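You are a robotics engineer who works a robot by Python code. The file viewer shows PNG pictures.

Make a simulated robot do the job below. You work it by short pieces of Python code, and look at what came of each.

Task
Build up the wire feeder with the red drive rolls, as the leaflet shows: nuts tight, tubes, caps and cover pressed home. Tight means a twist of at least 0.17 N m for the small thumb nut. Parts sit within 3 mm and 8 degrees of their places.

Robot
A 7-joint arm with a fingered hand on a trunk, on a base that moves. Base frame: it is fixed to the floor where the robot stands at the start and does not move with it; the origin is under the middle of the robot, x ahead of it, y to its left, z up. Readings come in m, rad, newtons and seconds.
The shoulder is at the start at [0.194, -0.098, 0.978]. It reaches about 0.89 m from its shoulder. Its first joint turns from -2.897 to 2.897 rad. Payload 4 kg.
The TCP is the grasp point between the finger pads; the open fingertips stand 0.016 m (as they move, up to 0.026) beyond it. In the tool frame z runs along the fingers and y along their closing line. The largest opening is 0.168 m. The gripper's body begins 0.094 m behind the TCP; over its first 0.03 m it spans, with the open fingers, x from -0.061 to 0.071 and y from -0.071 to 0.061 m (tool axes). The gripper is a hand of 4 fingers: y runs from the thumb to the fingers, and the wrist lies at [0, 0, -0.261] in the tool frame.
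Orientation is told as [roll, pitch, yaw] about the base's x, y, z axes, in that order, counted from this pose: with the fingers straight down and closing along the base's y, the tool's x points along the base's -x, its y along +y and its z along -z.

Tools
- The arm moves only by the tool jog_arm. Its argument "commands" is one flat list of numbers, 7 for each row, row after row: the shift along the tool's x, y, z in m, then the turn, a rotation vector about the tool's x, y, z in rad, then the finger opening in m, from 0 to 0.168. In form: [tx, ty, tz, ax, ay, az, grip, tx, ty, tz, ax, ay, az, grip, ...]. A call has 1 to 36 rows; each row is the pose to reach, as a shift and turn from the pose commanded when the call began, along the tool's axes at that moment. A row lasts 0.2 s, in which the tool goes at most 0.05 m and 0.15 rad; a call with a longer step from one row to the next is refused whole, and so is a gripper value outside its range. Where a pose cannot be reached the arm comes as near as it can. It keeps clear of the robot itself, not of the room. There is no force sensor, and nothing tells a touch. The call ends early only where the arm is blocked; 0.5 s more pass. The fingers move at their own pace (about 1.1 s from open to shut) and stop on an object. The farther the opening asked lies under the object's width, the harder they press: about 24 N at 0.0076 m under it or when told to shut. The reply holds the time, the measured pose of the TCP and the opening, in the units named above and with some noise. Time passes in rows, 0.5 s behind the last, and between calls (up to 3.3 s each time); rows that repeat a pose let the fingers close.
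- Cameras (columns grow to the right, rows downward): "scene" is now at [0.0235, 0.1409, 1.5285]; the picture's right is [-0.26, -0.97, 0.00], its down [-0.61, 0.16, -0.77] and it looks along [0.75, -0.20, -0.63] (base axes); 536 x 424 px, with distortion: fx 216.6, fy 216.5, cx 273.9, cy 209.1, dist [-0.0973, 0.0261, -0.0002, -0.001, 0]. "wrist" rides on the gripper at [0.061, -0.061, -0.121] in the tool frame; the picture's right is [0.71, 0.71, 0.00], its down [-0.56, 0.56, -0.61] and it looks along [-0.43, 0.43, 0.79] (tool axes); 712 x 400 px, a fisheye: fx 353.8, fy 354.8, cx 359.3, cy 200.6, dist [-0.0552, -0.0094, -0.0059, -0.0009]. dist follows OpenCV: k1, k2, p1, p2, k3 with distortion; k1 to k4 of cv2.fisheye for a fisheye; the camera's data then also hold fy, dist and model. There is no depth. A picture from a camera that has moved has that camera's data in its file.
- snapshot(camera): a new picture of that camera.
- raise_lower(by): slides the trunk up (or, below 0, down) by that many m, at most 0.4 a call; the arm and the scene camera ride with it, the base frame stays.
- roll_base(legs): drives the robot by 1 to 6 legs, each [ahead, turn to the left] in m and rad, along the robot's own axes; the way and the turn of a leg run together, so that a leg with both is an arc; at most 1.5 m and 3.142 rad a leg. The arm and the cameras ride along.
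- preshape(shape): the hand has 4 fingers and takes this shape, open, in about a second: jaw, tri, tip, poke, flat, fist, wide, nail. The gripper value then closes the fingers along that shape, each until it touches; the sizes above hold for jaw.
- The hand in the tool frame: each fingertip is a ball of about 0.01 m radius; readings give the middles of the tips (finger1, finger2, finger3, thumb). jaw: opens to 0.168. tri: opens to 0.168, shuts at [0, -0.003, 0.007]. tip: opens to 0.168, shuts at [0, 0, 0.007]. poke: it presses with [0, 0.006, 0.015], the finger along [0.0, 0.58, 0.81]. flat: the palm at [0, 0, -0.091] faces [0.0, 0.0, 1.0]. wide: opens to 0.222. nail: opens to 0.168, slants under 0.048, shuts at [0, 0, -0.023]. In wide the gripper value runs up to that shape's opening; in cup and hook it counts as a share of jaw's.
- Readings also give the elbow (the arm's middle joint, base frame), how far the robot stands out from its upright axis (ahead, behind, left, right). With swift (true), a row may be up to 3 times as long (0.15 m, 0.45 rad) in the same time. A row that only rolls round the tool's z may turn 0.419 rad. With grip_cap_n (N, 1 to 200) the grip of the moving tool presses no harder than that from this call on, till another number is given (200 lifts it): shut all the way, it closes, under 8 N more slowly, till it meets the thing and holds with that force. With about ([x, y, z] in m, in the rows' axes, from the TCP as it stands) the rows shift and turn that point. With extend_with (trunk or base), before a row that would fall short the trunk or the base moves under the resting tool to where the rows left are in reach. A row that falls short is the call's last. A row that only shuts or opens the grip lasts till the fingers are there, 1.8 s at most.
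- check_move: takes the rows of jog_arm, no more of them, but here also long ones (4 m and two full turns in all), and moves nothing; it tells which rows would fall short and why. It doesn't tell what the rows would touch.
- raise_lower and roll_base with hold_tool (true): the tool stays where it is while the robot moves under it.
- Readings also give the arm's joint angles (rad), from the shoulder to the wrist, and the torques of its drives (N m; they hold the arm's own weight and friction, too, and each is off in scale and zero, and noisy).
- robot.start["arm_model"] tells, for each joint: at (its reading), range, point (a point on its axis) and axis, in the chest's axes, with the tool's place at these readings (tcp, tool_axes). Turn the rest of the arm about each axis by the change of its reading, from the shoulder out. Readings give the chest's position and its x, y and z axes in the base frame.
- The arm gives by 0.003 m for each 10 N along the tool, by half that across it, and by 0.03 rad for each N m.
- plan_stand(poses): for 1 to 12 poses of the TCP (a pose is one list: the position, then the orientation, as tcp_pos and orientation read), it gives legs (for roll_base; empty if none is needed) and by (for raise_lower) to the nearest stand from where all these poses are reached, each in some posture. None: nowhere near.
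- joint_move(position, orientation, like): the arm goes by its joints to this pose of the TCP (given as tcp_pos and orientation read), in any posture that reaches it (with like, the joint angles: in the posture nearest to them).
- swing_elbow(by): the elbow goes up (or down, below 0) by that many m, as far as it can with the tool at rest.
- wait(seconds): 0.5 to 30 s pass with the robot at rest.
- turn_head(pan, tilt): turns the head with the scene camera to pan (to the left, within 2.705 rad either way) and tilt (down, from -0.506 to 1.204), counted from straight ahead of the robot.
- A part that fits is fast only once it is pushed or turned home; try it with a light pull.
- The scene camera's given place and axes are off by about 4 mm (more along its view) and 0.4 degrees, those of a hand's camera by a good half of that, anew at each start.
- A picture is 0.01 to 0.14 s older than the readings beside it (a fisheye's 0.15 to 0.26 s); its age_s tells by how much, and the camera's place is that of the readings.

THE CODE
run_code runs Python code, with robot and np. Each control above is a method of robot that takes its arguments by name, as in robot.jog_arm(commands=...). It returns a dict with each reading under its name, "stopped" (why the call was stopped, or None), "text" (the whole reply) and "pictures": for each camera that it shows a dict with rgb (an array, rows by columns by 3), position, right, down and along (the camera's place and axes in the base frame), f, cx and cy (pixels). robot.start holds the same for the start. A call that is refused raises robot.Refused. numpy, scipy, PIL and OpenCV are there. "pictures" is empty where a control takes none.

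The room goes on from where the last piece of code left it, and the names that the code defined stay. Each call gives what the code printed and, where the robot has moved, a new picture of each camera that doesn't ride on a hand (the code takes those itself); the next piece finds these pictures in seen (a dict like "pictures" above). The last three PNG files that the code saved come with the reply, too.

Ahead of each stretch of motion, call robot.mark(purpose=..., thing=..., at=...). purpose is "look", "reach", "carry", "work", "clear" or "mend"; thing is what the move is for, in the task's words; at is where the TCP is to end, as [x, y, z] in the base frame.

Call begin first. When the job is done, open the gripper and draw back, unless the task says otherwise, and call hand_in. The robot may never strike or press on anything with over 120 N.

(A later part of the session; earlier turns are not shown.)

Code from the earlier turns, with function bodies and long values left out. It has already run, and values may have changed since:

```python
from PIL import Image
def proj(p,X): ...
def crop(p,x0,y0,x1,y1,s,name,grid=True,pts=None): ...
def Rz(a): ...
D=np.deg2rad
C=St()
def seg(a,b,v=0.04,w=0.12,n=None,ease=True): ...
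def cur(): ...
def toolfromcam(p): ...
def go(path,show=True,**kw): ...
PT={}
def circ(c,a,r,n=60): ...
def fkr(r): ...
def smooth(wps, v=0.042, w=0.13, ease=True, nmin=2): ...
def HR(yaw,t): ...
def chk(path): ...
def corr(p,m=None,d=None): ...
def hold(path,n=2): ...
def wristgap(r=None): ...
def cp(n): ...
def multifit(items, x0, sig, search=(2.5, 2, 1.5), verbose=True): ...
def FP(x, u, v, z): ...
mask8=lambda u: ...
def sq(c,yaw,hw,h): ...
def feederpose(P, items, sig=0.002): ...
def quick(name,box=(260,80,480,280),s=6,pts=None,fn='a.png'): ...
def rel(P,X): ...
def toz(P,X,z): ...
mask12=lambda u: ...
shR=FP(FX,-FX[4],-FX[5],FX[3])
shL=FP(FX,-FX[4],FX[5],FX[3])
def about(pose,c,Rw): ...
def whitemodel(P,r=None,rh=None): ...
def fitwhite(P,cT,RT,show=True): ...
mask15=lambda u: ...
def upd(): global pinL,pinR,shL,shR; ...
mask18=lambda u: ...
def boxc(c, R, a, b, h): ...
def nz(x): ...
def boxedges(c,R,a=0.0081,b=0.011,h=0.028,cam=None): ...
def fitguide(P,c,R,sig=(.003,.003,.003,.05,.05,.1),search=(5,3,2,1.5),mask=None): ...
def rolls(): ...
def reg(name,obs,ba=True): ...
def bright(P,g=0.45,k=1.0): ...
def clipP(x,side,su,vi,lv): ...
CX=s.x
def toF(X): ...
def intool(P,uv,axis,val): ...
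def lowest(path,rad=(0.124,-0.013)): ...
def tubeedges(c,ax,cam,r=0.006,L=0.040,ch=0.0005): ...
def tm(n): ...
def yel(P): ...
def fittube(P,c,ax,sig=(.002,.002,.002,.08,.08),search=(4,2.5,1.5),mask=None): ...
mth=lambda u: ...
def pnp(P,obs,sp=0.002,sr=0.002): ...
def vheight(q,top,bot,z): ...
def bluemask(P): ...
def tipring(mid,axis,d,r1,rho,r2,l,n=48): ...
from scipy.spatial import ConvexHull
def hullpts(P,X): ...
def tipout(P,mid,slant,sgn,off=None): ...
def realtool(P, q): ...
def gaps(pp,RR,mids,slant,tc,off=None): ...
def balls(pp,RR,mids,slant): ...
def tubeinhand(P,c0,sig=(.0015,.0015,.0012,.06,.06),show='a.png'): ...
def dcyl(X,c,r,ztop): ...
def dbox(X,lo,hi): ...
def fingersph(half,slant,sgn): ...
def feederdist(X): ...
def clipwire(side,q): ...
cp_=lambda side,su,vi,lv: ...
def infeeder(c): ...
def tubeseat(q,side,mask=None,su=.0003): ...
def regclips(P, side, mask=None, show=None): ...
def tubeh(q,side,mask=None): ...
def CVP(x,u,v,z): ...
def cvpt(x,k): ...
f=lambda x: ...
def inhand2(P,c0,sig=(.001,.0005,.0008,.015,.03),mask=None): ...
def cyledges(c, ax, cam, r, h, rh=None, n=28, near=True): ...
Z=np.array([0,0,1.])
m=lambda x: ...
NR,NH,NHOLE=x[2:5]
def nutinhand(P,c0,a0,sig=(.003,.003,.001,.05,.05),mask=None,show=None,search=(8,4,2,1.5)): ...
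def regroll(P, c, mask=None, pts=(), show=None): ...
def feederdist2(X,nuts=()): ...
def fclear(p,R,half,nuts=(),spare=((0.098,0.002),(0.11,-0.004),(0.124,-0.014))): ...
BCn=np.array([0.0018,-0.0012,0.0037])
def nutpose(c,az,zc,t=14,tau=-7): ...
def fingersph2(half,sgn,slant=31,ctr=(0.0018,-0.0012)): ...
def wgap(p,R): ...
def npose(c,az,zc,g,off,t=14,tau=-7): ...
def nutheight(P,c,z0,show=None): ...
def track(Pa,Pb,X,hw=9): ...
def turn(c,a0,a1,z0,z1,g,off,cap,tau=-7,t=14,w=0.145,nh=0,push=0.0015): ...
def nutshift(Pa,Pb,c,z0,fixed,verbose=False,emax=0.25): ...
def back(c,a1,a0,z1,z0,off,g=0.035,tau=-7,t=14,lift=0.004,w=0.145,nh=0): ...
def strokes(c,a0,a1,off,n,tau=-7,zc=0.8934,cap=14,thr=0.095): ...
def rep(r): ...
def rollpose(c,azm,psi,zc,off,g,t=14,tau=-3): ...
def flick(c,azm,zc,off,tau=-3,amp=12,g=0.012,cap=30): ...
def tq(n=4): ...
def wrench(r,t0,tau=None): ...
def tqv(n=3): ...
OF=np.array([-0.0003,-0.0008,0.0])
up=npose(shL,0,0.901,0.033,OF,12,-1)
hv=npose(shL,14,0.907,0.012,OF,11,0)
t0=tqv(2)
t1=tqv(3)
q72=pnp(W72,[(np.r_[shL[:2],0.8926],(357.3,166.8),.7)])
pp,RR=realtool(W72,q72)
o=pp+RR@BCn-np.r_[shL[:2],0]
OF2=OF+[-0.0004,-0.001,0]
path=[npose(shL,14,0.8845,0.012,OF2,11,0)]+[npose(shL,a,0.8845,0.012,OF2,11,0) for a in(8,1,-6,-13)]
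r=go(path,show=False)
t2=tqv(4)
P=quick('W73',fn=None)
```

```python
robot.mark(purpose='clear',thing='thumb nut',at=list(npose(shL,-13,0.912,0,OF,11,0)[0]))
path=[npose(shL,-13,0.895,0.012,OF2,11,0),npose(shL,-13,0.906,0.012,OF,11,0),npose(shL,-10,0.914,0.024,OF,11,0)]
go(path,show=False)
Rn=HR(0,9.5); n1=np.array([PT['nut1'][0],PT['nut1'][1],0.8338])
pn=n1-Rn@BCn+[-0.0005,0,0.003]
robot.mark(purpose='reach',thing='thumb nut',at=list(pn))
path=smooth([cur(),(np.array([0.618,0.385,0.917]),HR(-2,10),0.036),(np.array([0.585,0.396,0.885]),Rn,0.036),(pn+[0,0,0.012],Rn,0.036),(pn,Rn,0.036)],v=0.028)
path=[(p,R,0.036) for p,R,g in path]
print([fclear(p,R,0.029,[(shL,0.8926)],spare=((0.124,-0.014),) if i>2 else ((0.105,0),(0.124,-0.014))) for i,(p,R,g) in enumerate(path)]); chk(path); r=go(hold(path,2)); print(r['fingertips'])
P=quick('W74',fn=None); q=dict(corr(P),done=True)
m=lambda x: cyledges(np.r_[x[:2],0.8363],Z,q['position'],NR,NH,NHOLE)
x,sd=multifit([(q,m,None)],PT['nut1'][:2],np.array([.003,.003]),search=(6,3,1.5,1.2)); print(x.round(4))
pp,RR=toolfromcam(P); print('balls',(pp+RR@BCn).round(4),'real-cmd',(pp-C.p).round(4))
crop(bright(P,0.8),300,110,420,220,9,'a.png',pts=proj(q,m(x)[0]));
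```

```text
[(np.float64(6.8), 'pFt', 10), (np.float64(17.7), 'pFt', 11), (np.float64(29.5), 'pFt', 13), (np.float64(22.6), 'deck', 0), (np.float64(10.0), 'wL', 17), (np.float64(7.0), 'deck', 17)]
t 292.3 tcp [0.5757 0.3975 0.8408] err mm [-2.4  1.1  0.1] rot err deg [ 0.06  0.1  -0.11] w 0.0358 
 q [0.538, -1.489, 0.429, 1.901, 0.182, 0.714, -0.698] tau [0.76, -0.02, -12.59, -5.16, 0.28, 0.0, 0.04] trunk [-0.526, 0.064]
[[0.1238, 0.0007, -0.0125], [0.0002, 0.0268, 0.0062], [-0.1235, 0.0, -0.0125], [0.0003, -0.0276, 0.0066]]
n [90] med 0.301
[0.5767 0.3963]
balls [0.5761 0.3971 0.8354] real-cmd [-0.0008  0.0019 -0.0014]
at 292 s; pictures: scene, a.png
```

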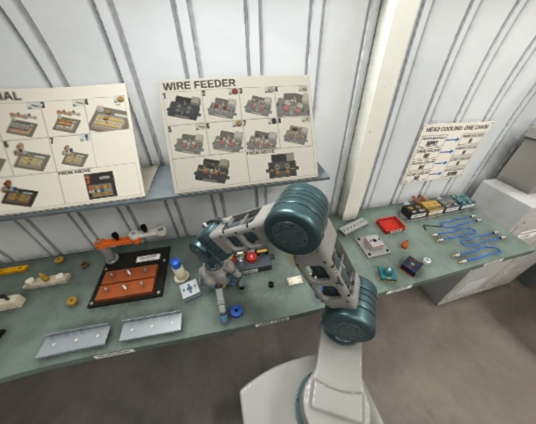

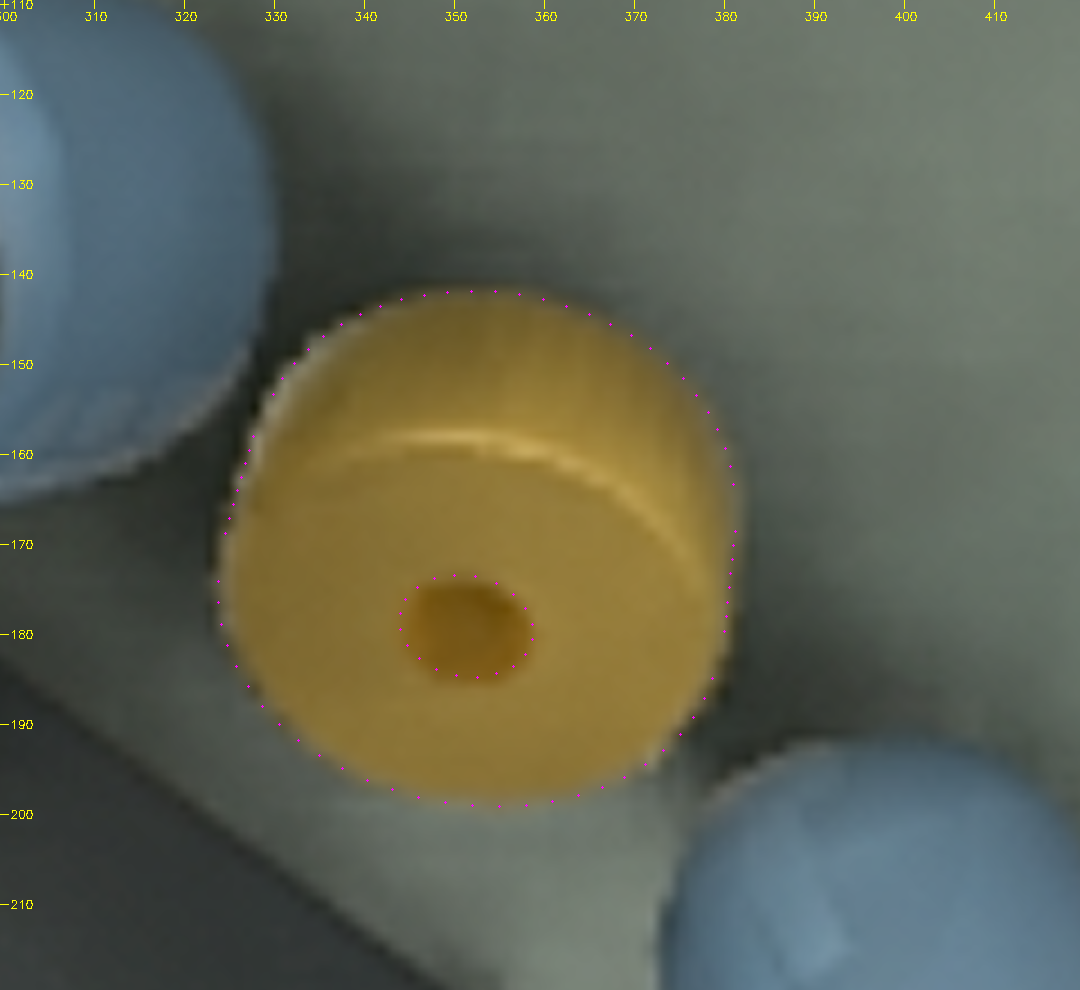

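```python
pg=C.p+[0.0009,-0.0008,-0.0022]
robot.mark(purpose='reach',thing='thumb nut',at=list(pg))
path=[(pg,Rn,0.031),(pg,Rn,0.018)]+[(pg+[0,0,dz],Rn,0.018) for dz in(0.001,0.008,0.020,0.036)]
r=go(path,grip_cap_n=12); print(r['fingertips'])
assert 0.020<r['width']<0.028
NTOT=0.016; nA=Rn.T@Z; nT=BCn+nA*0.0025
Rs=HR(0,10.5); hov=np.r_[shR[:2],0.8835+NTOT+0.005]-Rs@nT
robot.mark(purpose='carry',thing='thumb nut',at=list(hov-[0,0,0.008]))
path=smooth([cur(),(np.array([0.577,0.365,0.915]),Rn,0.018),(np.array([0.590,0.295,0.930]),Rs,0.018),(np.array([0.635,0.273,0.927]),Rs,0.018),(hov+[0,-0.002,0.008],Rs,0.018),(hov,Rs,0.018)],v=0.03)
print(len(path),[fclear(p,R,0.023,[(shL,0.8926)])[:2] for p,R,g in path],[wgap(p,R) for p,R,g in path]); chk(path)
r=go(hold(path,2)); print(r['fingertips'],wristgap())
P=quick('W75',fn=None); q=corr(P); pp,RR=toolfromcam(P)
keys=['shaftR','pinL','pinR','postF','postB']
print(dict(zip(keys,proj(q,[PT[k] for k in keys]).round(1).tolist())))
crop(bright(P,0.7),290,70,490,240,6,'a.png',pts=np.vstack([proj(q,cyledges(pp+RR@nT,RR@nA,q['position'],NR,NH,NHOLE)[0]),proj(q,[PT[k] for k in keys]),proj(q,circ(np.r_[shR[:2],0.8766],Z,0.019))]));
```

```text
t 294.6 tcp [0.5765 0.3969 0.8745] err mm [-2.5  1.3 -0. ] rot err deg [ 0.11  0.1  -0.1 ] w 0.0225 
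 q [0.525, -1.478, 0.347, 1.881, 0.199, 0.812, -0.723] tau [-0.18, 0.46, -12.09, -6.23, 0.47, 0.0, 0.04] trunk [-0.526, 0.064]
[[0.1003, 0.0, 0.0028], [-0.0002, 0.0187, 0.0065], [-0.1034, -0.0005, 0.0024], [-0.0001, -0.0183, 0.0065]]
8 [(np.float64(17.0), 'n1'), (np.float64(25.6), 'n1'), (np.float64(31.3), 'pFt'), (np.float64(30.7), 'pFt'), (np.float64(18.7), 'pFt'), (np.float64(13.4), 'pFt'), (np.float64(15.9), 'pFt'), (np.float64(10.7), 'guide')] [np.float64(81.9), np.float64(82.6), np.float64(82.4), np.float64(78.9), np.float64(67.0), np.float64(40.4), np.float64(14.2), np.float64(12.4)]
t 296.7 tcp [0.6507 0.282  0.9059] err mm [-1.   0.4 -0.1] rot err deg [-0.34  0.13 -0.  ] w 0.0218 
 q [0.721, -1.342, 0.288, 1.84, 0.178, 0.864, -1.051] tau [0.78, -0.36, -12.04, -6.18, 0.42, -0.24, 0.08] trunk [-0.526, 0.064]
[[0.0966, 0.0, 0.0054], [-0.0002, 0.0187, 0.0065], [-0.0961, -0.0001, 0.0052], [-0.0001, -0.0183, 0.0065]] 0.0151
{'shaftR': [354.7, 154.3], 'pinL': [400.5, 265.9], 'pinR': [302.0, 195.7], 'postF': [454.8, 216.0], 'postB': [318.5, 282.7]}
at 297 s; pictures: scene, a.png
```

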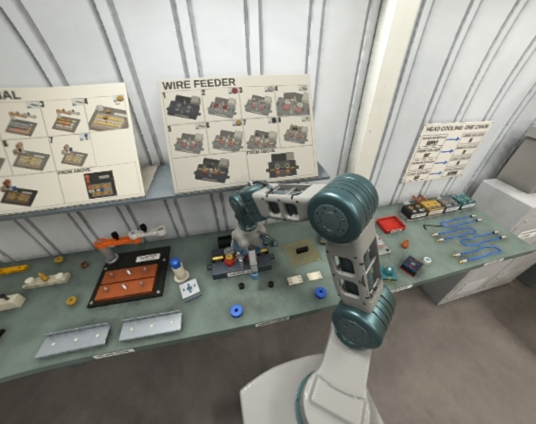

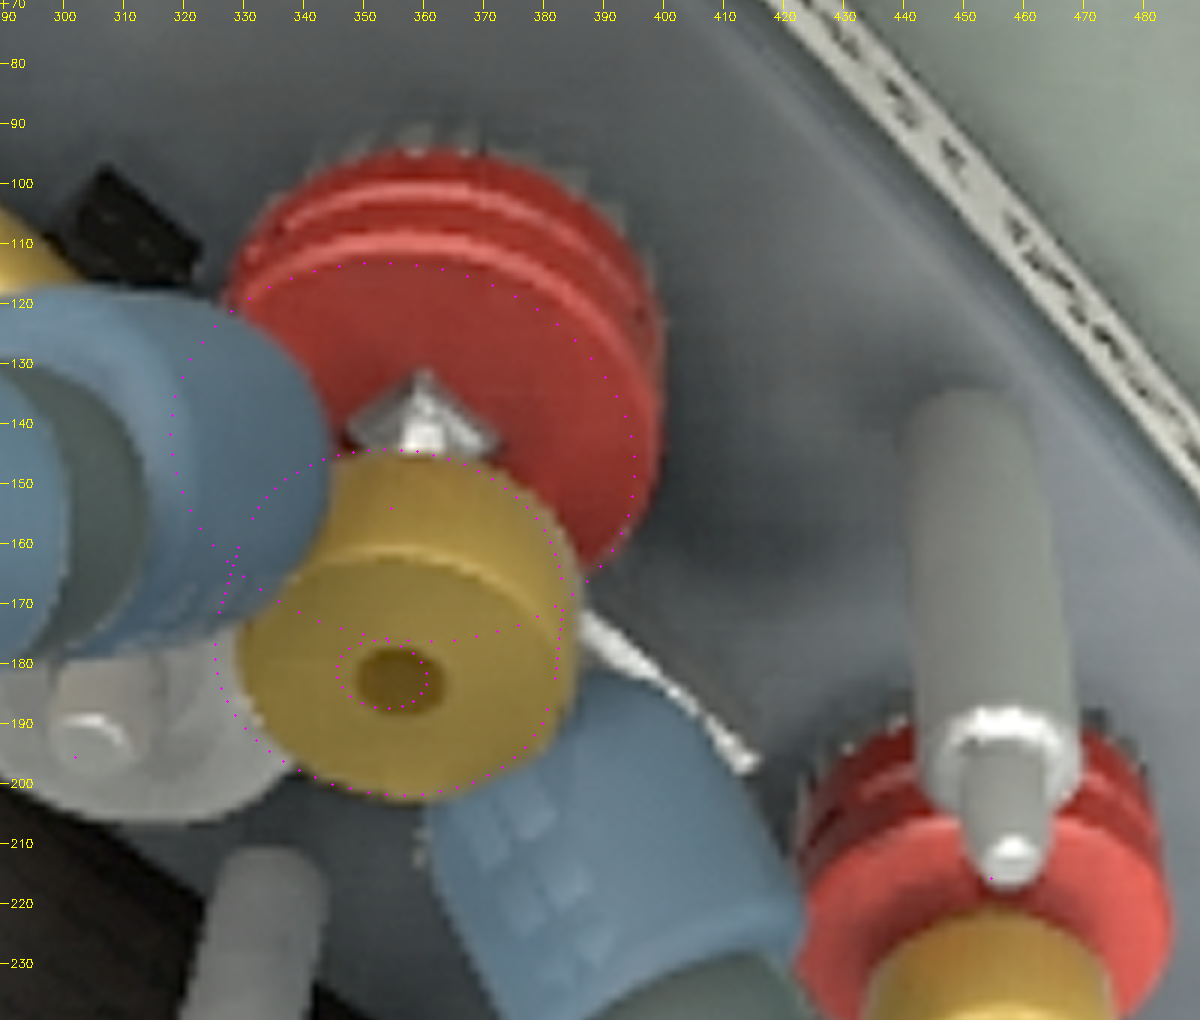

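```python
nT1,nA1=nutinhand(W75,nT+[0.0008,0.001,0],nA,mask=lambda u:~((u[:,0]<347)&(u[:,1]<174))&~((u[:,0]>364)&(u[:,1]>186)&(u[:,0]+u[:,1]>560)),show='a.png',search=(3,2,1.5))
q75=regroll(W75,shR,mask=lambda u:(u[:,1]<162)&~((u[:,0]<349)&(u[:,1]>117))&~((u[:,0]<386)&(u[:,1]>142)),pts=[('postF',(457.2,213),.7),('pinR',(304.3,193.3),.8)],show='b.png')
pp,RR=realtool(W75,q75); top=pp+RR@nT1; ax=RR@nA1; bot=top-ax*NTOT
print('real-cmd',(pp-C.p).round(4),'axis',np.rad2deg(ax[:2]).round(1),'hub bottom - stud tip',(bot-np.r_[shR[:2],0.8835]).round(4),'ball z',(pp+RR@BCn)[2].round(4),'top',top[2].round(4))
```

```text
n [62] med 0.21
nut in hand [ 0.0026 -0.0005  0.0001] tilt [-0.8  0.2] sd [0.33 0.35 0.72] [1.  1.2]
roll fix [ 2.28  0.16  0.33 -0.09 -0.34  0.21] n 55 res 0.11
real-cmd [-0.0002  0.001  -0.0009] axis [-0.2  0.4] hub bottom - stud tip [-0.0016  0.0017  0.005 ] ball z 0.9011 top 0.9045
at 297 s; pictures: a.png, b.png
```

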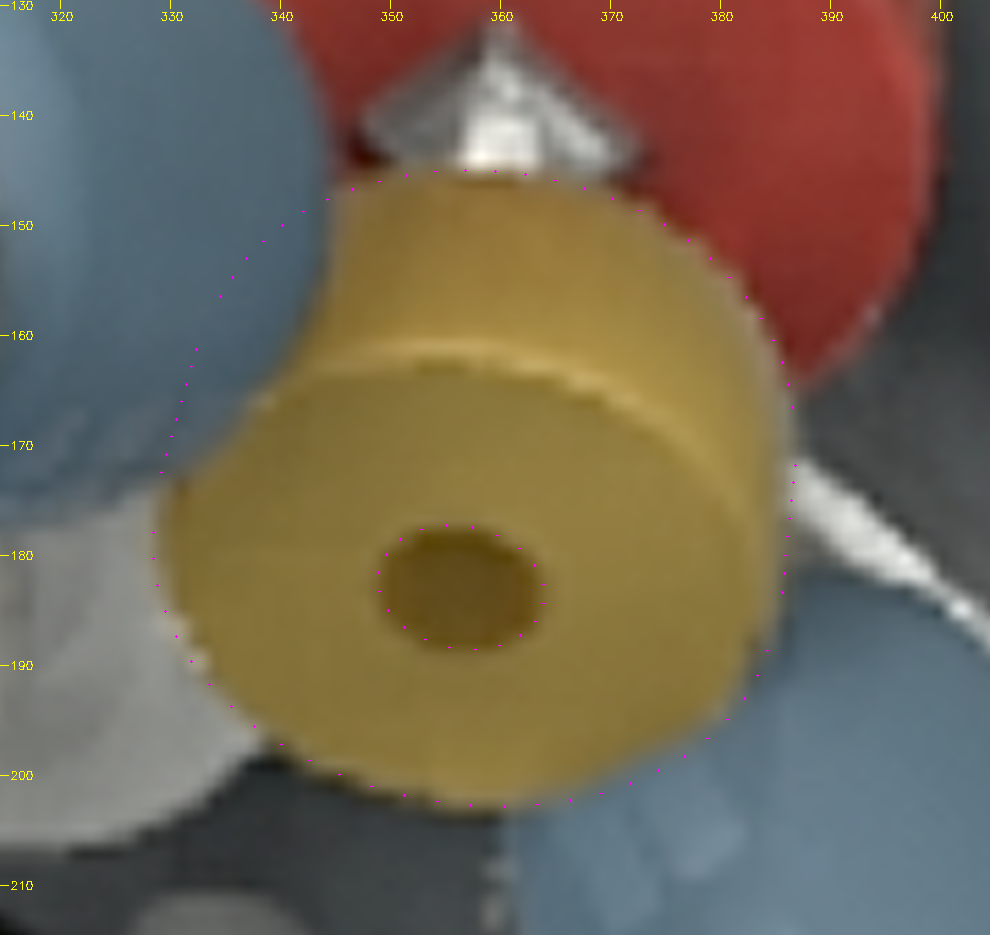

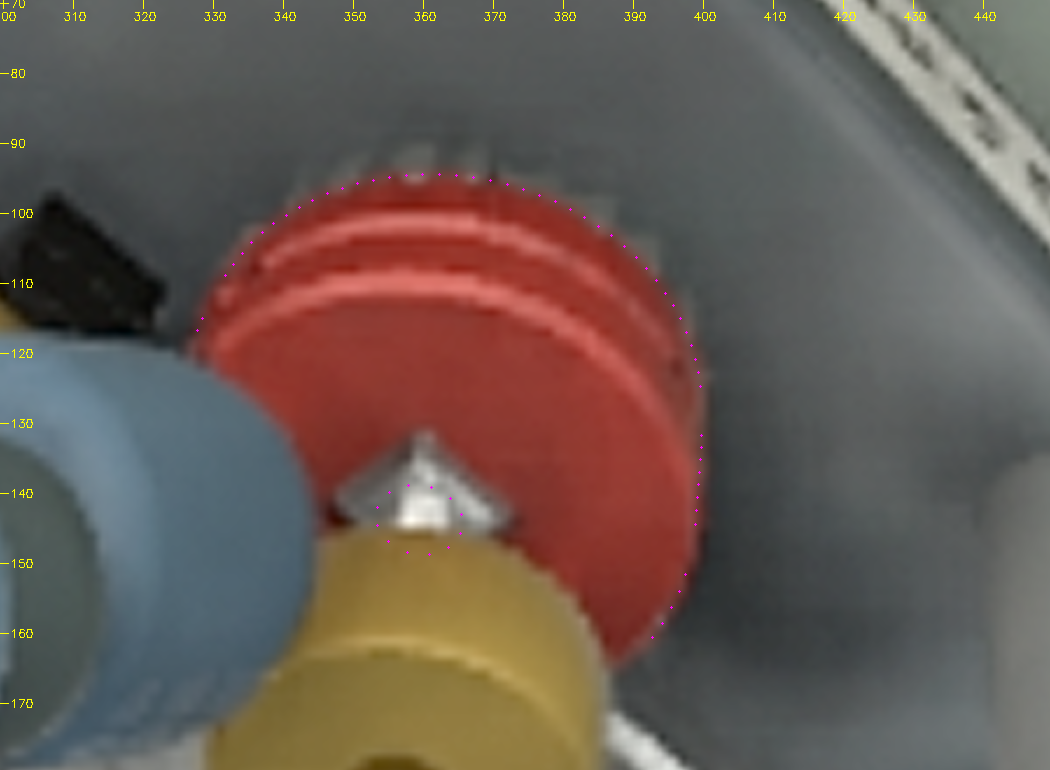

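```python
d=np.array([0.0017,-0.0018,0]); p0=C.p+d
path=[(p0+[0,0,dz],Rs,0.018) for dz in(-0.001,-0.003,-0.005,-0.007,-0.009)]
r=go(hold(path,1)); print(r['fingertips'],wristgap())
P=quick('W76',fn=None)
mk=lambda u:~((u[:,0]<347)&(u[:,1]<174))&~((u[:,0]>364)&(u[:,1]>186)&(u[:,0]+u[:,1]>560))
nT2,nA2=nutinhand(P,nT1,nA,mask=mk,search=(3,2,1.5))
q76=regroll(P,shR,mask=lambda u:(u[:,1]<168)&~((u[:,0]<349)&(u[:,1]>117))&~((u[:,0]<389)&(u[:,1]>142)))
pp,RR=realtool(P,q76); top=pp+RR@nT2; ax=RR@nA2; bot=top-ax*NTOT
print('real-cmd',(pp-C.p).round(4),'axis',np.rad2deg(ax[:2]).round(1),'hub bottom - stud tip',(bot-np.r_[shR[:2],0.8835]).round(4),'top',top.round(4))
crop(bright(P,0.7),290,85,490,245,6,'a.png',pts=proj(corr(P),[PT[k] for k in keys]));
```

```text
t 298.0 tcp [0.6522 0.2817 0.898 ] err mm [-1.2  1.9  1. ] rot err deg [-0.17  0.01  0.14] w 0.0223 
 q [0.726, -1.337, 0.305, 1.848, 0.169, 0.836, -1.049] tau [1.49, 0.97, -10.97, -5.1, 0.58, 0.45, 0.1] trunk [-0.526, 0.064]
[[0.0966, 0.0, 0.0054], [-0.0002, 0.0187, 0.0065], [-0.0961, -0.0001, 0.0052], [-0.0001, -0.0183, 0.0065]] 0.014
n [64] med 0.189
nut in hand [ 0.0029 -0.0006 -0.0005] tilt [-1.   0.6] sd [0.27 0.3  0.6 ] [0.9 1.1]
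roll fix [ 1.68 -0.06  0.18  0.01 -0.1   0.01] n 51 res 0.1
real-cmd [0.0004 0.0015 0.0002] axis [0.  0.6] hub bottom - stud tip [ 0.0002  0.0001 -0.0024] top [0.6508 0.2807 0.8971]
at 298 s; pictures: scene, a.png
```

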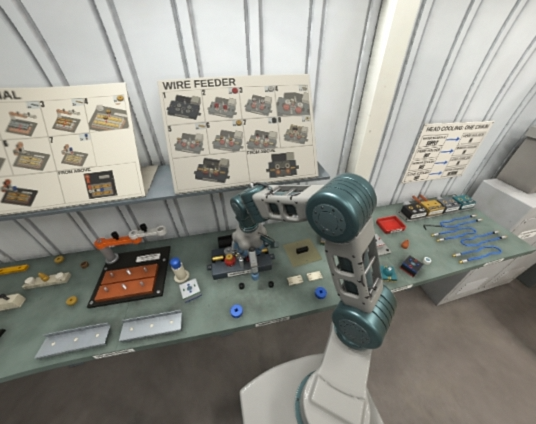

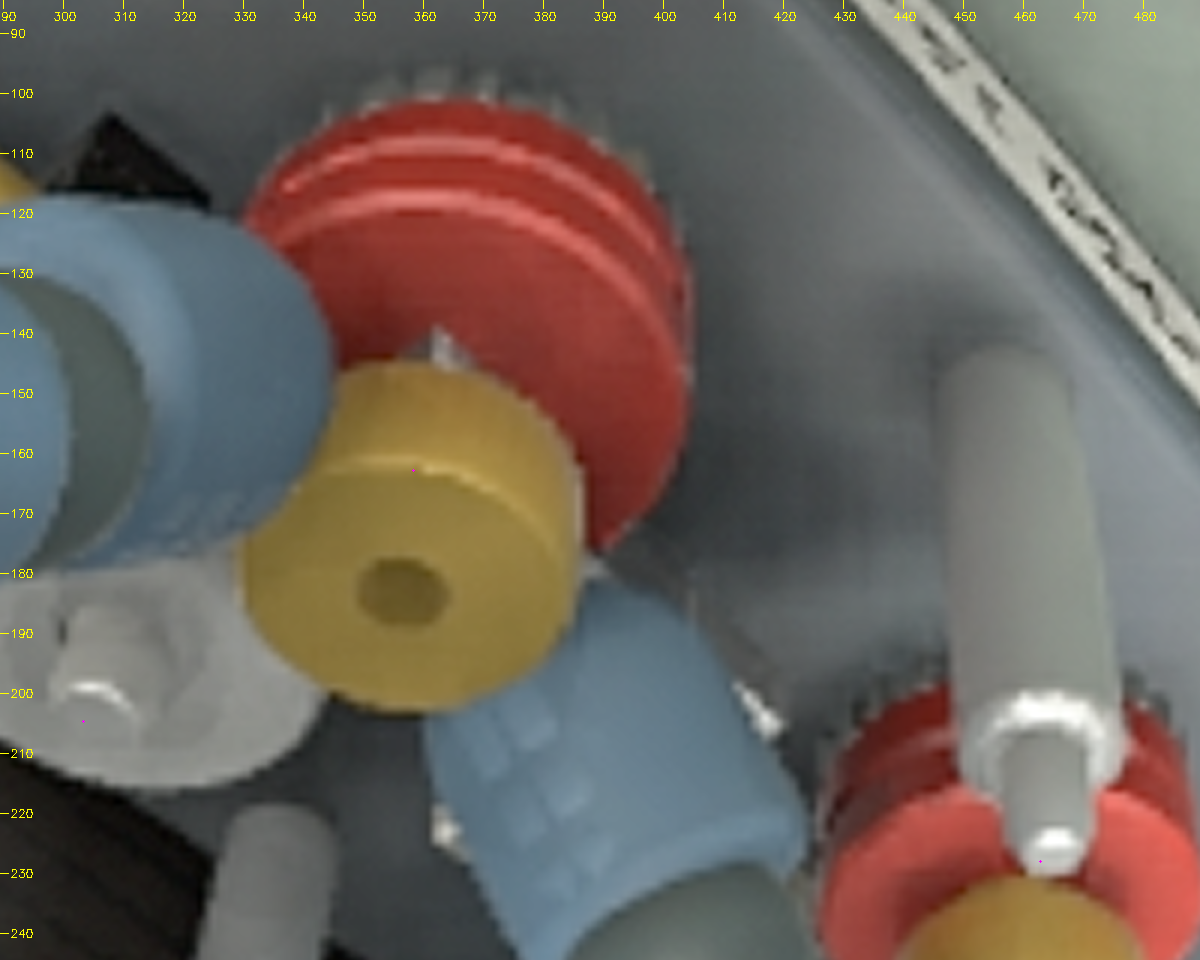

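```python
OFR=np.array([0.0004,-0.0012,0.0])
def rimpose(zc,g=0.008,t=11): return npose(shR,0,zc,g,OFR,t,0)
p,R,_=rimpose(0.9025)
print([ (ps,)+fclear(p,R@Rz(D(ps)),0.0145,[(shL,0.8926)])[:3] for ps in range(0,180,10)])
print(wgap(p,R),C.last["joints allow a turn about the tool's z of"])
```

```text
[(0, np.float64(10.4), 'studR', 0), (10, np.float64(11.0), 'studR', 0), (20, np.float64(10.4), 'studR', 8), (30, np.float64(9.8), 'studR', 8), (40, np.float64(9.3), 'studR', 8), (50, np.float64(8.8), 'studR', 8), (60, np.float64(8.5), 'studR', 8), (70, np.float64(8.2), 'studR', 8), (80, np.float64(2.1), 'n1', 16), (90, np.float64(2.7), 'n1', 16), (100, np.float64(8.3), 'studR', 8), (110, np.float64(8.6), 'studR', 8), (120, np.float64(9.0), 'studR', 8), (130, np.float64(7.9), 'pFt', 13), (140, np.float64(6.9), 'pFt', 13), (150, np.float64(7.8), 'pFt', 13), (160, np.float64(10.3), 'pFt', 13), (170, np.float64(11.8), 'studR', 0)]
14.3 [4.014, -1.92]
at 298 s; pictures: none, as the robot has not moved
```

```python
def rimpose(zc,g=0.008,t=11,tau=1.5): return npose(shR,0,zc,g,OFR,t,tau)
RIM=rimpose(0.91)[1]
def rollrows(steps,g=0.008,**kw):
    # steps: list of (dz in m from the commanded pose, roll in rad from the commanded pose)
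    rows=[]
    for dz,th in steps: rows+=list(C.R.T@np.array([0,0,dz]))+[0,0,th,g]
    rows=[float(x) for x in rows]
    t=robot.check_move(commands=rows)['text'].split('\n')[0]
    if 'every row' not in t: print(t); raise RuntimeError('reach')
    r=robot.jog_arm(commands=rows,**kw)
    if r['stopped'] or 'short' in r['text']: print(r['text']); raise RuntimeError('stopped')
    C.p=C.p+[0,0,steps[-1][0]]; C.R=C.R@Rz(steps[-1][1]); C.g=g
    return r
def ramp(a,b,wmax=0.41):
    n=int(np.ceil(abs(b-a)/wmax+0.6)); w=np.ones(n); w[0]=0.7; w[-1]=0.7; return list(a+(b-a)*np.cumsum(w)/w.sum())
robot.mark(purpose='work',thing='thumb nut',at=list(rimpose(0.9046)[0]))
a=rimpose(0.9105,0.024)
path=[(C.p.copy(),C.R.copy(),0.032),(C.p+[0,0,0.007],C.R.copy(),0.032),a,rimpose(0.9095),rimpose(0.9045)]
r=go(path,show=False,grip_cap_n=200); rep(r); print(r['joint angles'])
j7=r['joint angles'][6]; cw=2.9-j7
r=rollrows([(0,th) for th in ramp(0,cw)]); rep(r); print(r['joint angles'],r['fingertips'])
r=rollrows([(0.0075,0)]+[(0.0075,th) for th in ramp(0,-5.68)]+[(0.0075,-5.68)]); rep(r); print(r['joint angles'],r['fingertips'])
P=quick('W77',fn=None); q=corr(P)
crop(bright(P,0.7),290,70,450,220,7,'a.png',pts=np.vstack([proj(q,cyledges(np.r_[shR[:2],0.8960],Z,q['position'],NR,NH,NHOLE)[0]),proj(q,cyledges(np.r_[shR[:2],0.8766],Z,q['position'],0.019,0.016)[0])]));
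Image.fromarray(bright(P,0.7)['rgb']).resize((1424,800),Image.BICUBIC).save('b.png')
```

```text
t 300.1 w 0.011 tau [0.02, -0.02, -9.34, -4.88, 0.0, -0.05, 0.07] err [-1.8  0.8  3.2] rot [ 0.36 -0.12 -0.04] tips [0.0001, 0.0079, 0.0042] [0.0003, -0.0151, 0.0064] gap 0.018
[0.742, -1.335, 0.265, 1.852, 0.134, 0.843, -1.037]
t 302.8 w 0.0102 tau [0.22, -0.82, -9.78, -4.84, -0.23, -0.01, 0.03] err [-0.9  0.9  1.4] rot [ 0.28 -0.04 -0.59] tips [0.0, 0.0038, 0.0022] [-0.0005, -0.0129, 0.0052] gap 0.0176
[0.679, -1.265, 0.239, 1.901, 0.133, 0.824, 2.904] [[0.103, -0.0005, 0.0022], [0.0, 0.0038, 0.0022], [-0.1025, 0.0001, 0.0023], [-0.0005, -0.0129, 0.0052]]
t 306.7 w 0.0086 tau [0.92, 0.93, -12.27, -7.06, 0.78, -1.14, 0.08] err [-1.5  0.9  1.1] rot [0.13 0.23 0.3 ] tips [0.0004, 0.0163, 0.0079] [0.0004, -0.0138, 0.0065] gap 0.016
[0.792, -1.393, 0.297, 1.805, 0.14, 0.869, -2.786] [[0.1243, 0.0001, -0.0127], [0.0004, 0.0163, 0.0079], [-0.1235, 0.0003, -0.0136], [0.0004, -0.0138, 0.0065]]
at 307 s; pictures: scene, a.png, b.png
```

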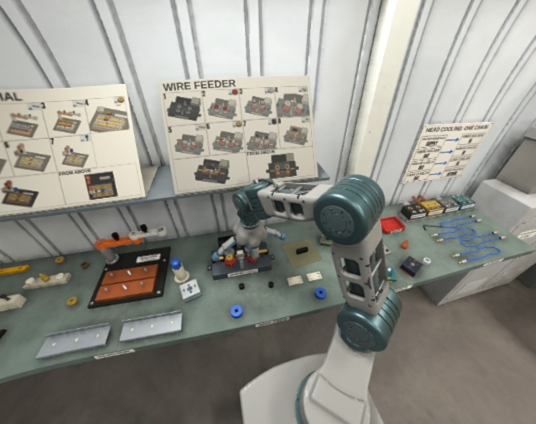

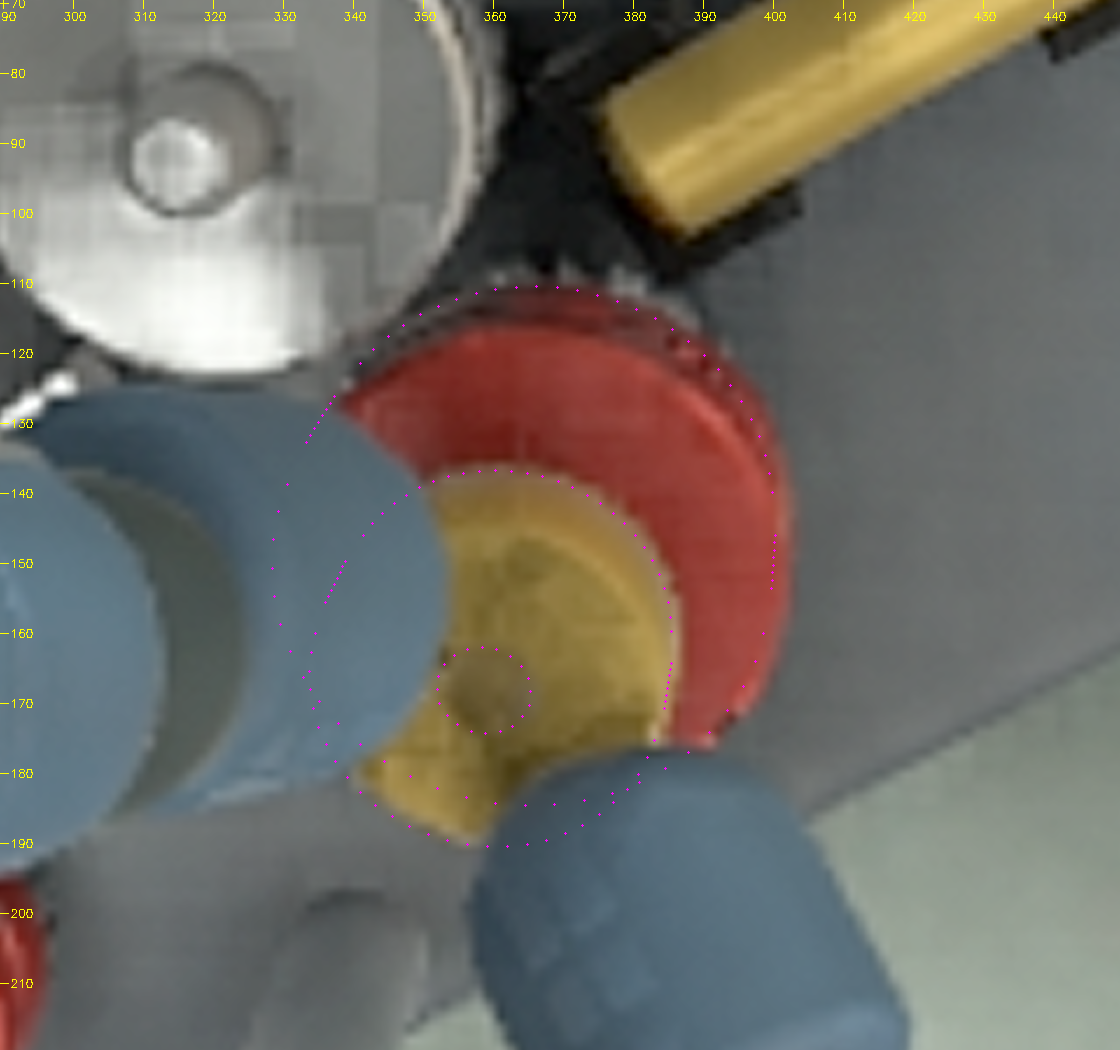

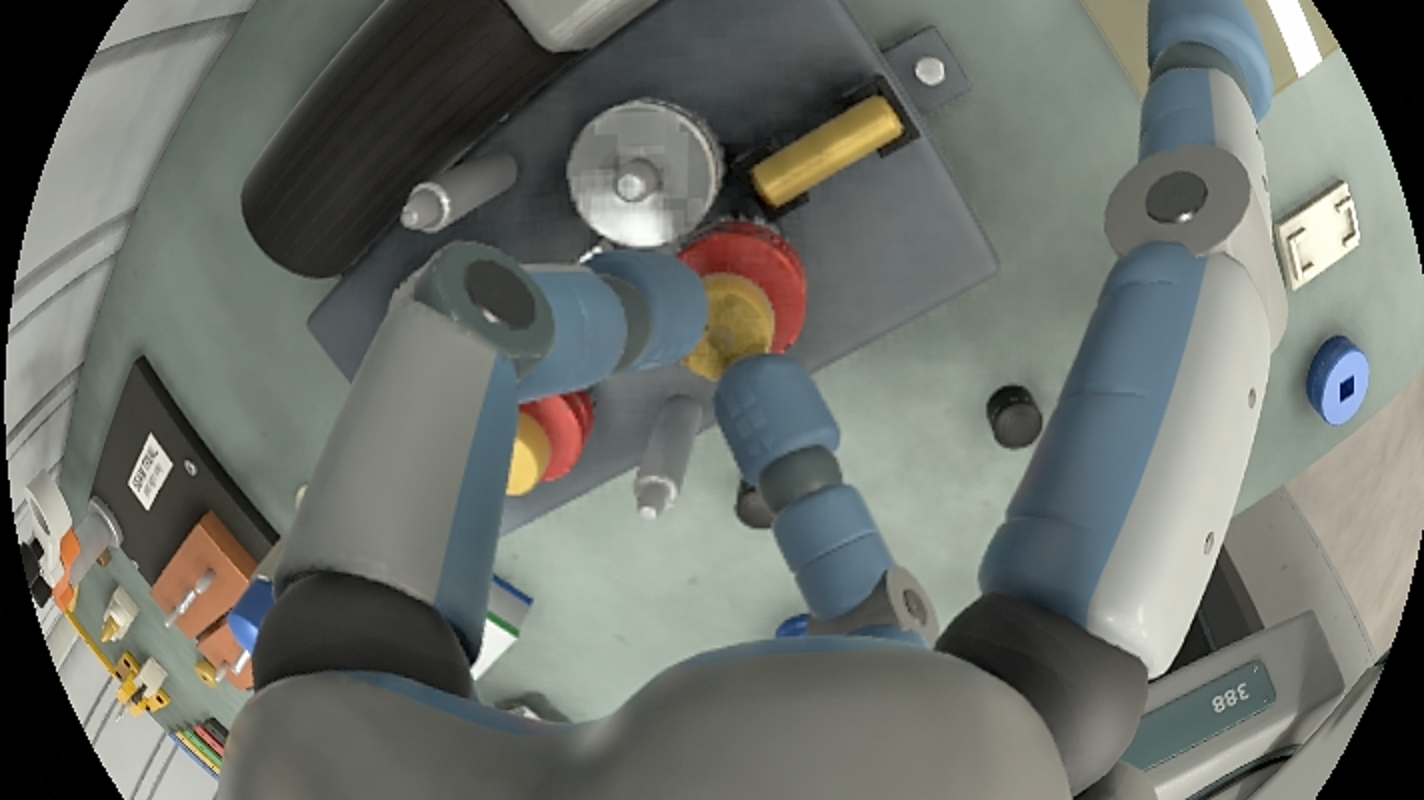

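```python
def zc_now(): return (C.p+RIM@BCn)[2]
def rimstroke(zpress,g=0.014,ret=True,zup=None,cw=5.68):
    dz=zpress-zc_now()
    r=rollrows([(dz*0.5,0),(dz,0)]+[(dz,th) for th in ramp(0,cw)],g=g); rep(r); print(r['fingertips'])
    if ret:
        up=0.0085 if zup is None else zup-zc_now()
        r=rollrows([(up,0)]+[(up,th) for th in ramp(0,-cw)]+[(up,-cw)],g=g); print('back',r['joint angles'],r['width'])
    return r
def nuth2(P,c,z0):
    import io,contextlib
    q0=corr(P); un=proj(q0,cyledges(np.r_[c[:2],z0],Z,q0['position'],NR+0.0015,NH+0.001)[0]); hn=ConvexHull(un)
    innut=lambda u:(u@hn.equations[:,:2].T+hn.equations[:,2]).max(1)<0
    free=lambda u:(np.hypot(u[:,0]-322,u[:,1]-155)>36)&(np.hypot(u[:,0]-384,u[:,1]-201)>30)
    with contextlib.redirect_stdout(io.StringIO()):
        q=regroll(P,c,mask=lambda u:~innut(u)&free(u))
        h=lambda x: cyledges(np.r_[c[:2],x[0]],Z,q['position'],NR,NH)
        x,sd=multifit([(q,h,free)],np.array([z0]),np.array([.003]),search=(3,2,1.5))
    return round(x[0],5)
print(zc_now(),nuth2(W77,shR,0.896))
z_up=zc_now()
rimstroke(0.9028,zup=z_up)
P=quick('W78',fn=None); print(nuth2(W78,shR,0.895))
fixR=[PT['postF'],PT['postB'],PT['pinR'],np.array([0.6226,0.3197,0.8993]),np.array([0.7167,0.3206,0.8993]),FP(CX[:3],-0.0089,-0.0592,0.867),FP(CX[:3],-0.0089,-0.1055,0.867),FP(CX[:3],-0.0089,-0.0713,0.867),np.array([0.546,0.229,0.834])]
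crop(bright(P,0.7),290,70,450,220,7,'a.png');
```

```text
0.9119999999999999 0.89671
t 310.6 w 0.0144 tau [-2.3, -1.44, -9.59, -5.93, -0.79, -0.73, 0.06] err [-0.7 -2.1  1. ] rot [-0.21 -0.19 -0.04] tips [0.0006, 0.0171, 0.0054] [-0.0007, -0.0153, 0.0058] gap 0.0177
[[0.1243, 0.0001, -0.0127], [0.0006, 0.0171, 0.0054], [-0.1235, 0.0003, -0.0136], [-0.0007, -0.0153, 0.0058]]
back [0.709, -1.302, 0.243, 1.871, 0.14, 0.85, -2.791] 0.0145
0.89597
at 314 s; pictures: scene, a.png
```

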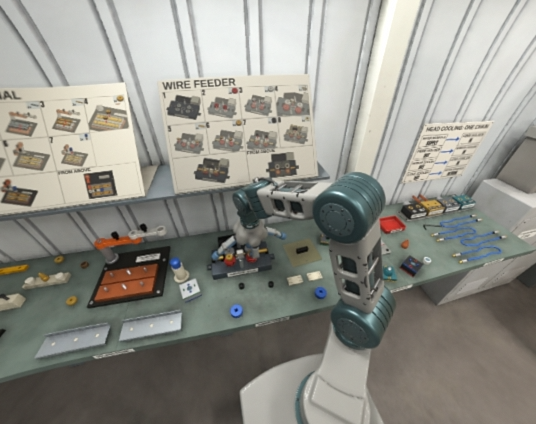

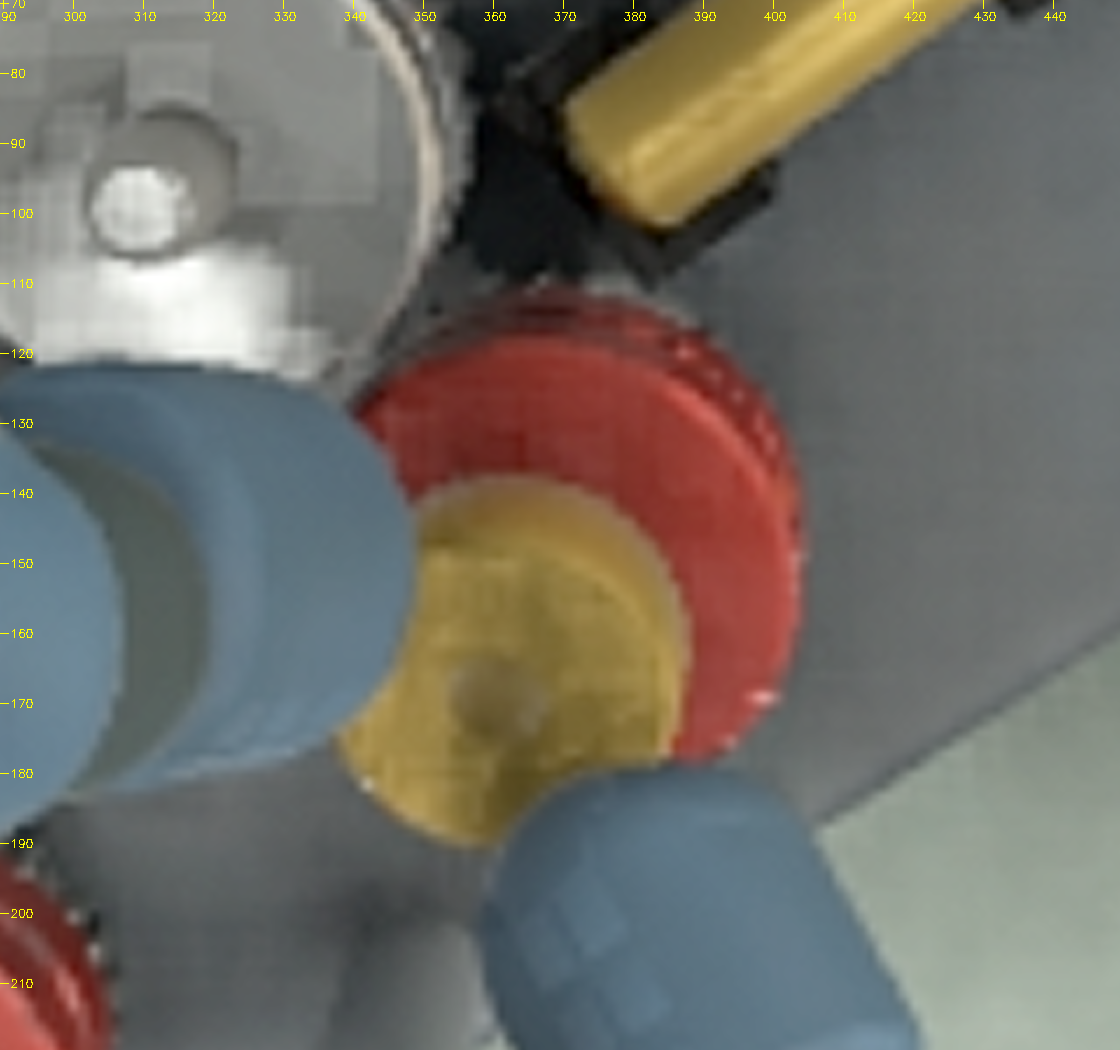

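```python
def rimstroke(zpress,g=0.014,zup=None,cw=5.68,nh=0):
    dz=zpress-zc_now()
    r=rollrows([(dz*0.5,0),(dz,0)]+[(dz,th) for th in ramp(0,cw)],g=g); rep(r); print(r['fingertips'])
    if abs(r['joint torques'][6]-0.06)>0.11: return True
    up=zup-zc_now()
    r=rollrows([(up,0)]+[(up,th) for th in ramp(0,-cw)]+[(up,-cw)]*nh,g=g); print('back',r['joint angles'],r['width'])
    return False
robot.mark(purpose='work',thing='thumb nut',at=list(rimpose(0.902)[0]))
hit=rimstroke(0.9016,zup=0.9105)
if not hit: hit=rimstroke(0.9007,zup=0.9100,nh=2)
P=quick('W79',fn=None)
if not hit: print(nuth2(W79,shR,0.8935))
crop(bright(P,0.7),290,70,450,220,7,'a.png');
```

```text
t 318.2 w 0.0154 tau [-2.14, -1.09, -9.19, -6.07, -0.78, -0.75, 0.07] err [-1.7 -1.5  1.8] rot [-0.12  0.05 -0.05] tips [0.0003, 0.0173, 0.0055] [-0.0002, -0.0162, 0.0059] gap 0.0174
[[0.1243, 0.0001, -0.0127], [0.0003, 0.0173, 0.0055], [-0.1235, 0.0003, -0.0136], [-0.0002, -0.0162, 0.0059]]
back [0.744, -1.344, 0.267, 1.843, 0.147, 0.859, -2.786] 0.0145
t 325.8 w 0.0147 tau [-2.03, -0.73, -8.99, -5.79, -0.68, -0.91, 0.08] err [-2.3 -3.   1.3] rot [-0.28  0.14 -0.07] tips [0.0003, 0.016, 0.0058] [-0.0001, -0.0164, 0.0057] gap 0.0168
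[[0.1243, 0.0001, -0.0127], [0.0003, 0.016, 0.0058], [-0.1235, 0.0003, -0.0136], [-0.0001, -0.0164, 0.0057]]
back [0.752, -1.353, 0.271, 1.84, 0.143, 0.857, -2.787] 0.0157
0.89348
at 330 s; pictures: scene, a.png
```

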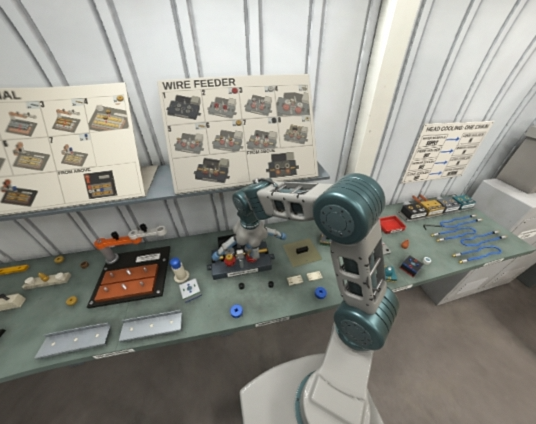

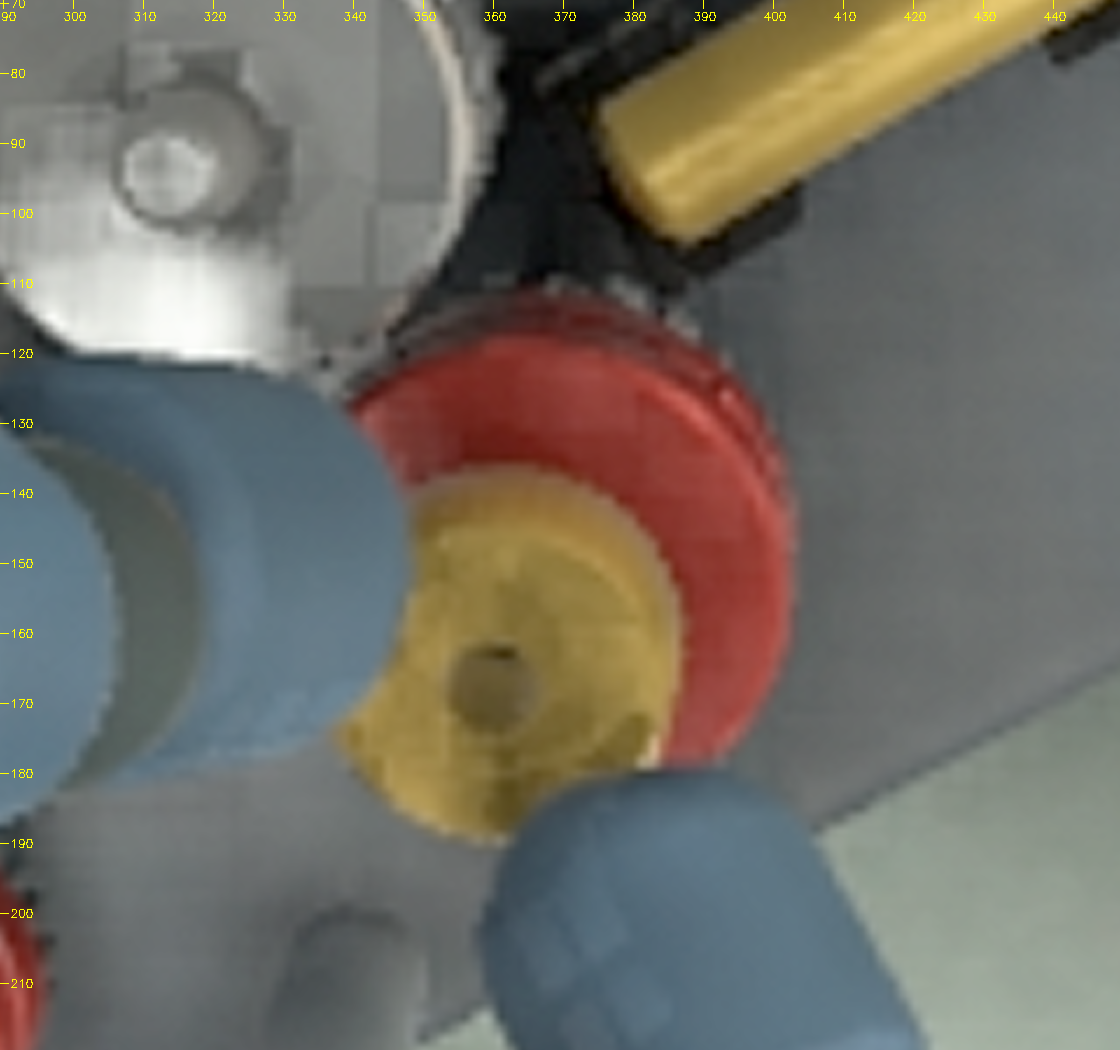

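```python
dz=0.8999-zc_now()
r=rollrows([(dz*0.5,0),(dz,0)]+[(dz,th) for th in ramp(0,5.68)],g=0.014); rep(r); print(r['fingertips'])
psi=-np.rad2deg((r['joint angles'][6]+1.037)); print('psi',psi)
up=0.9085-zc_now(); b=-D(14-psi)
r=rollrows([(up,0)]+[(up,th) for th in ramp(0,b)],g=0.012); print(r['joint angles'])
OFq=np.array([0.0003,-0.0012,0.0])
hv=npose(shR,14,0.907,0.012,OFq,11,0)
r=go([hv],show=False); rep(r); t0=tqv(2); print(t0.round(2))
path=[npose(shR,14,z,0.012,OFq,11,0) for z in(0.903,0.899,0.895,0.891,0.888)]
r=go(path,show=False); rep(r); t1=tqv(2); print(t1.round(2),'force on hand',wrench(r,t0,t1))
P=quick('W80',fn=None); crop(bright(P,0.7),290,105,420,225,9,'a.png');
q80=regroll(P,shR,mask=lambda u:(u[:,1]<165)&((u[:,1]<125)|(u[:,0]>388))); pp,RR=realtool(P,q80)
o=pp+RR@BCn-np.r_[shR[:2],0]; print('pinch centre',o.round(4))
```

```text
t 333.5 w 0.0126 tau [-2.21, -1.83, -10.01, -6.35, -1.37, -0.8, 0.09] err [-0.2 -2.3  1.3] rot [ 0.12 -0.03 -0.25] tips [-0.0002, 0.0182, 0.0077] [-0.0007, -0.0148, 0.007] gap 0.0179
[[0.1243, 0.0001, -0.0127], [-0.0002, 0.0182, 0.0077], [-0.1235, 0.0003, -0.0136], [-0.0007, -0.0148, 0.007]]
psi -225.2297092659266
[0.733, -1.33, 0.265, 1.855, 0.141, 0.848, -1.286]
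t 336.9 w 0.0116 tau [0.72, 0.1, -11.82, -5.97, 0.12, -0.27, 0.09] err [-1.2  0.9  0.2] rot [ 0.04  0.07 -0.18] tips [0.0004, 0.0156, 0.007] [0.0, -0.0161, 0.0075] gap 0.0159
[  0.59   0.19 -11.67  -6.16   0.15  -0.23   0.07]
t 338.7 w 0.015 tau [-0.64, -0.33, -0.28, 1.47, -0.37, 0.6, 0.03] err [-1.8  1.6 11.5] rot [ 0.48 -0.77 -0.31] tips [0.0, 0.0138, 0.0052] [0.0001, -0.0158, 0.0061] gap 0.0198
[-0.59 -0.01 -0.09  1.34 -0.36  0.48  0.04] force on hand [-2.3 -2.3 29. ]
roll fix [ 0.23  0.52 -1.51  0.16 -0.01 -0.  ] n 58 res 0.19
pinch centre [5.000e-04 0.000e+00 9.001e-01]
at 339 s; pictures: scene, a.png
```

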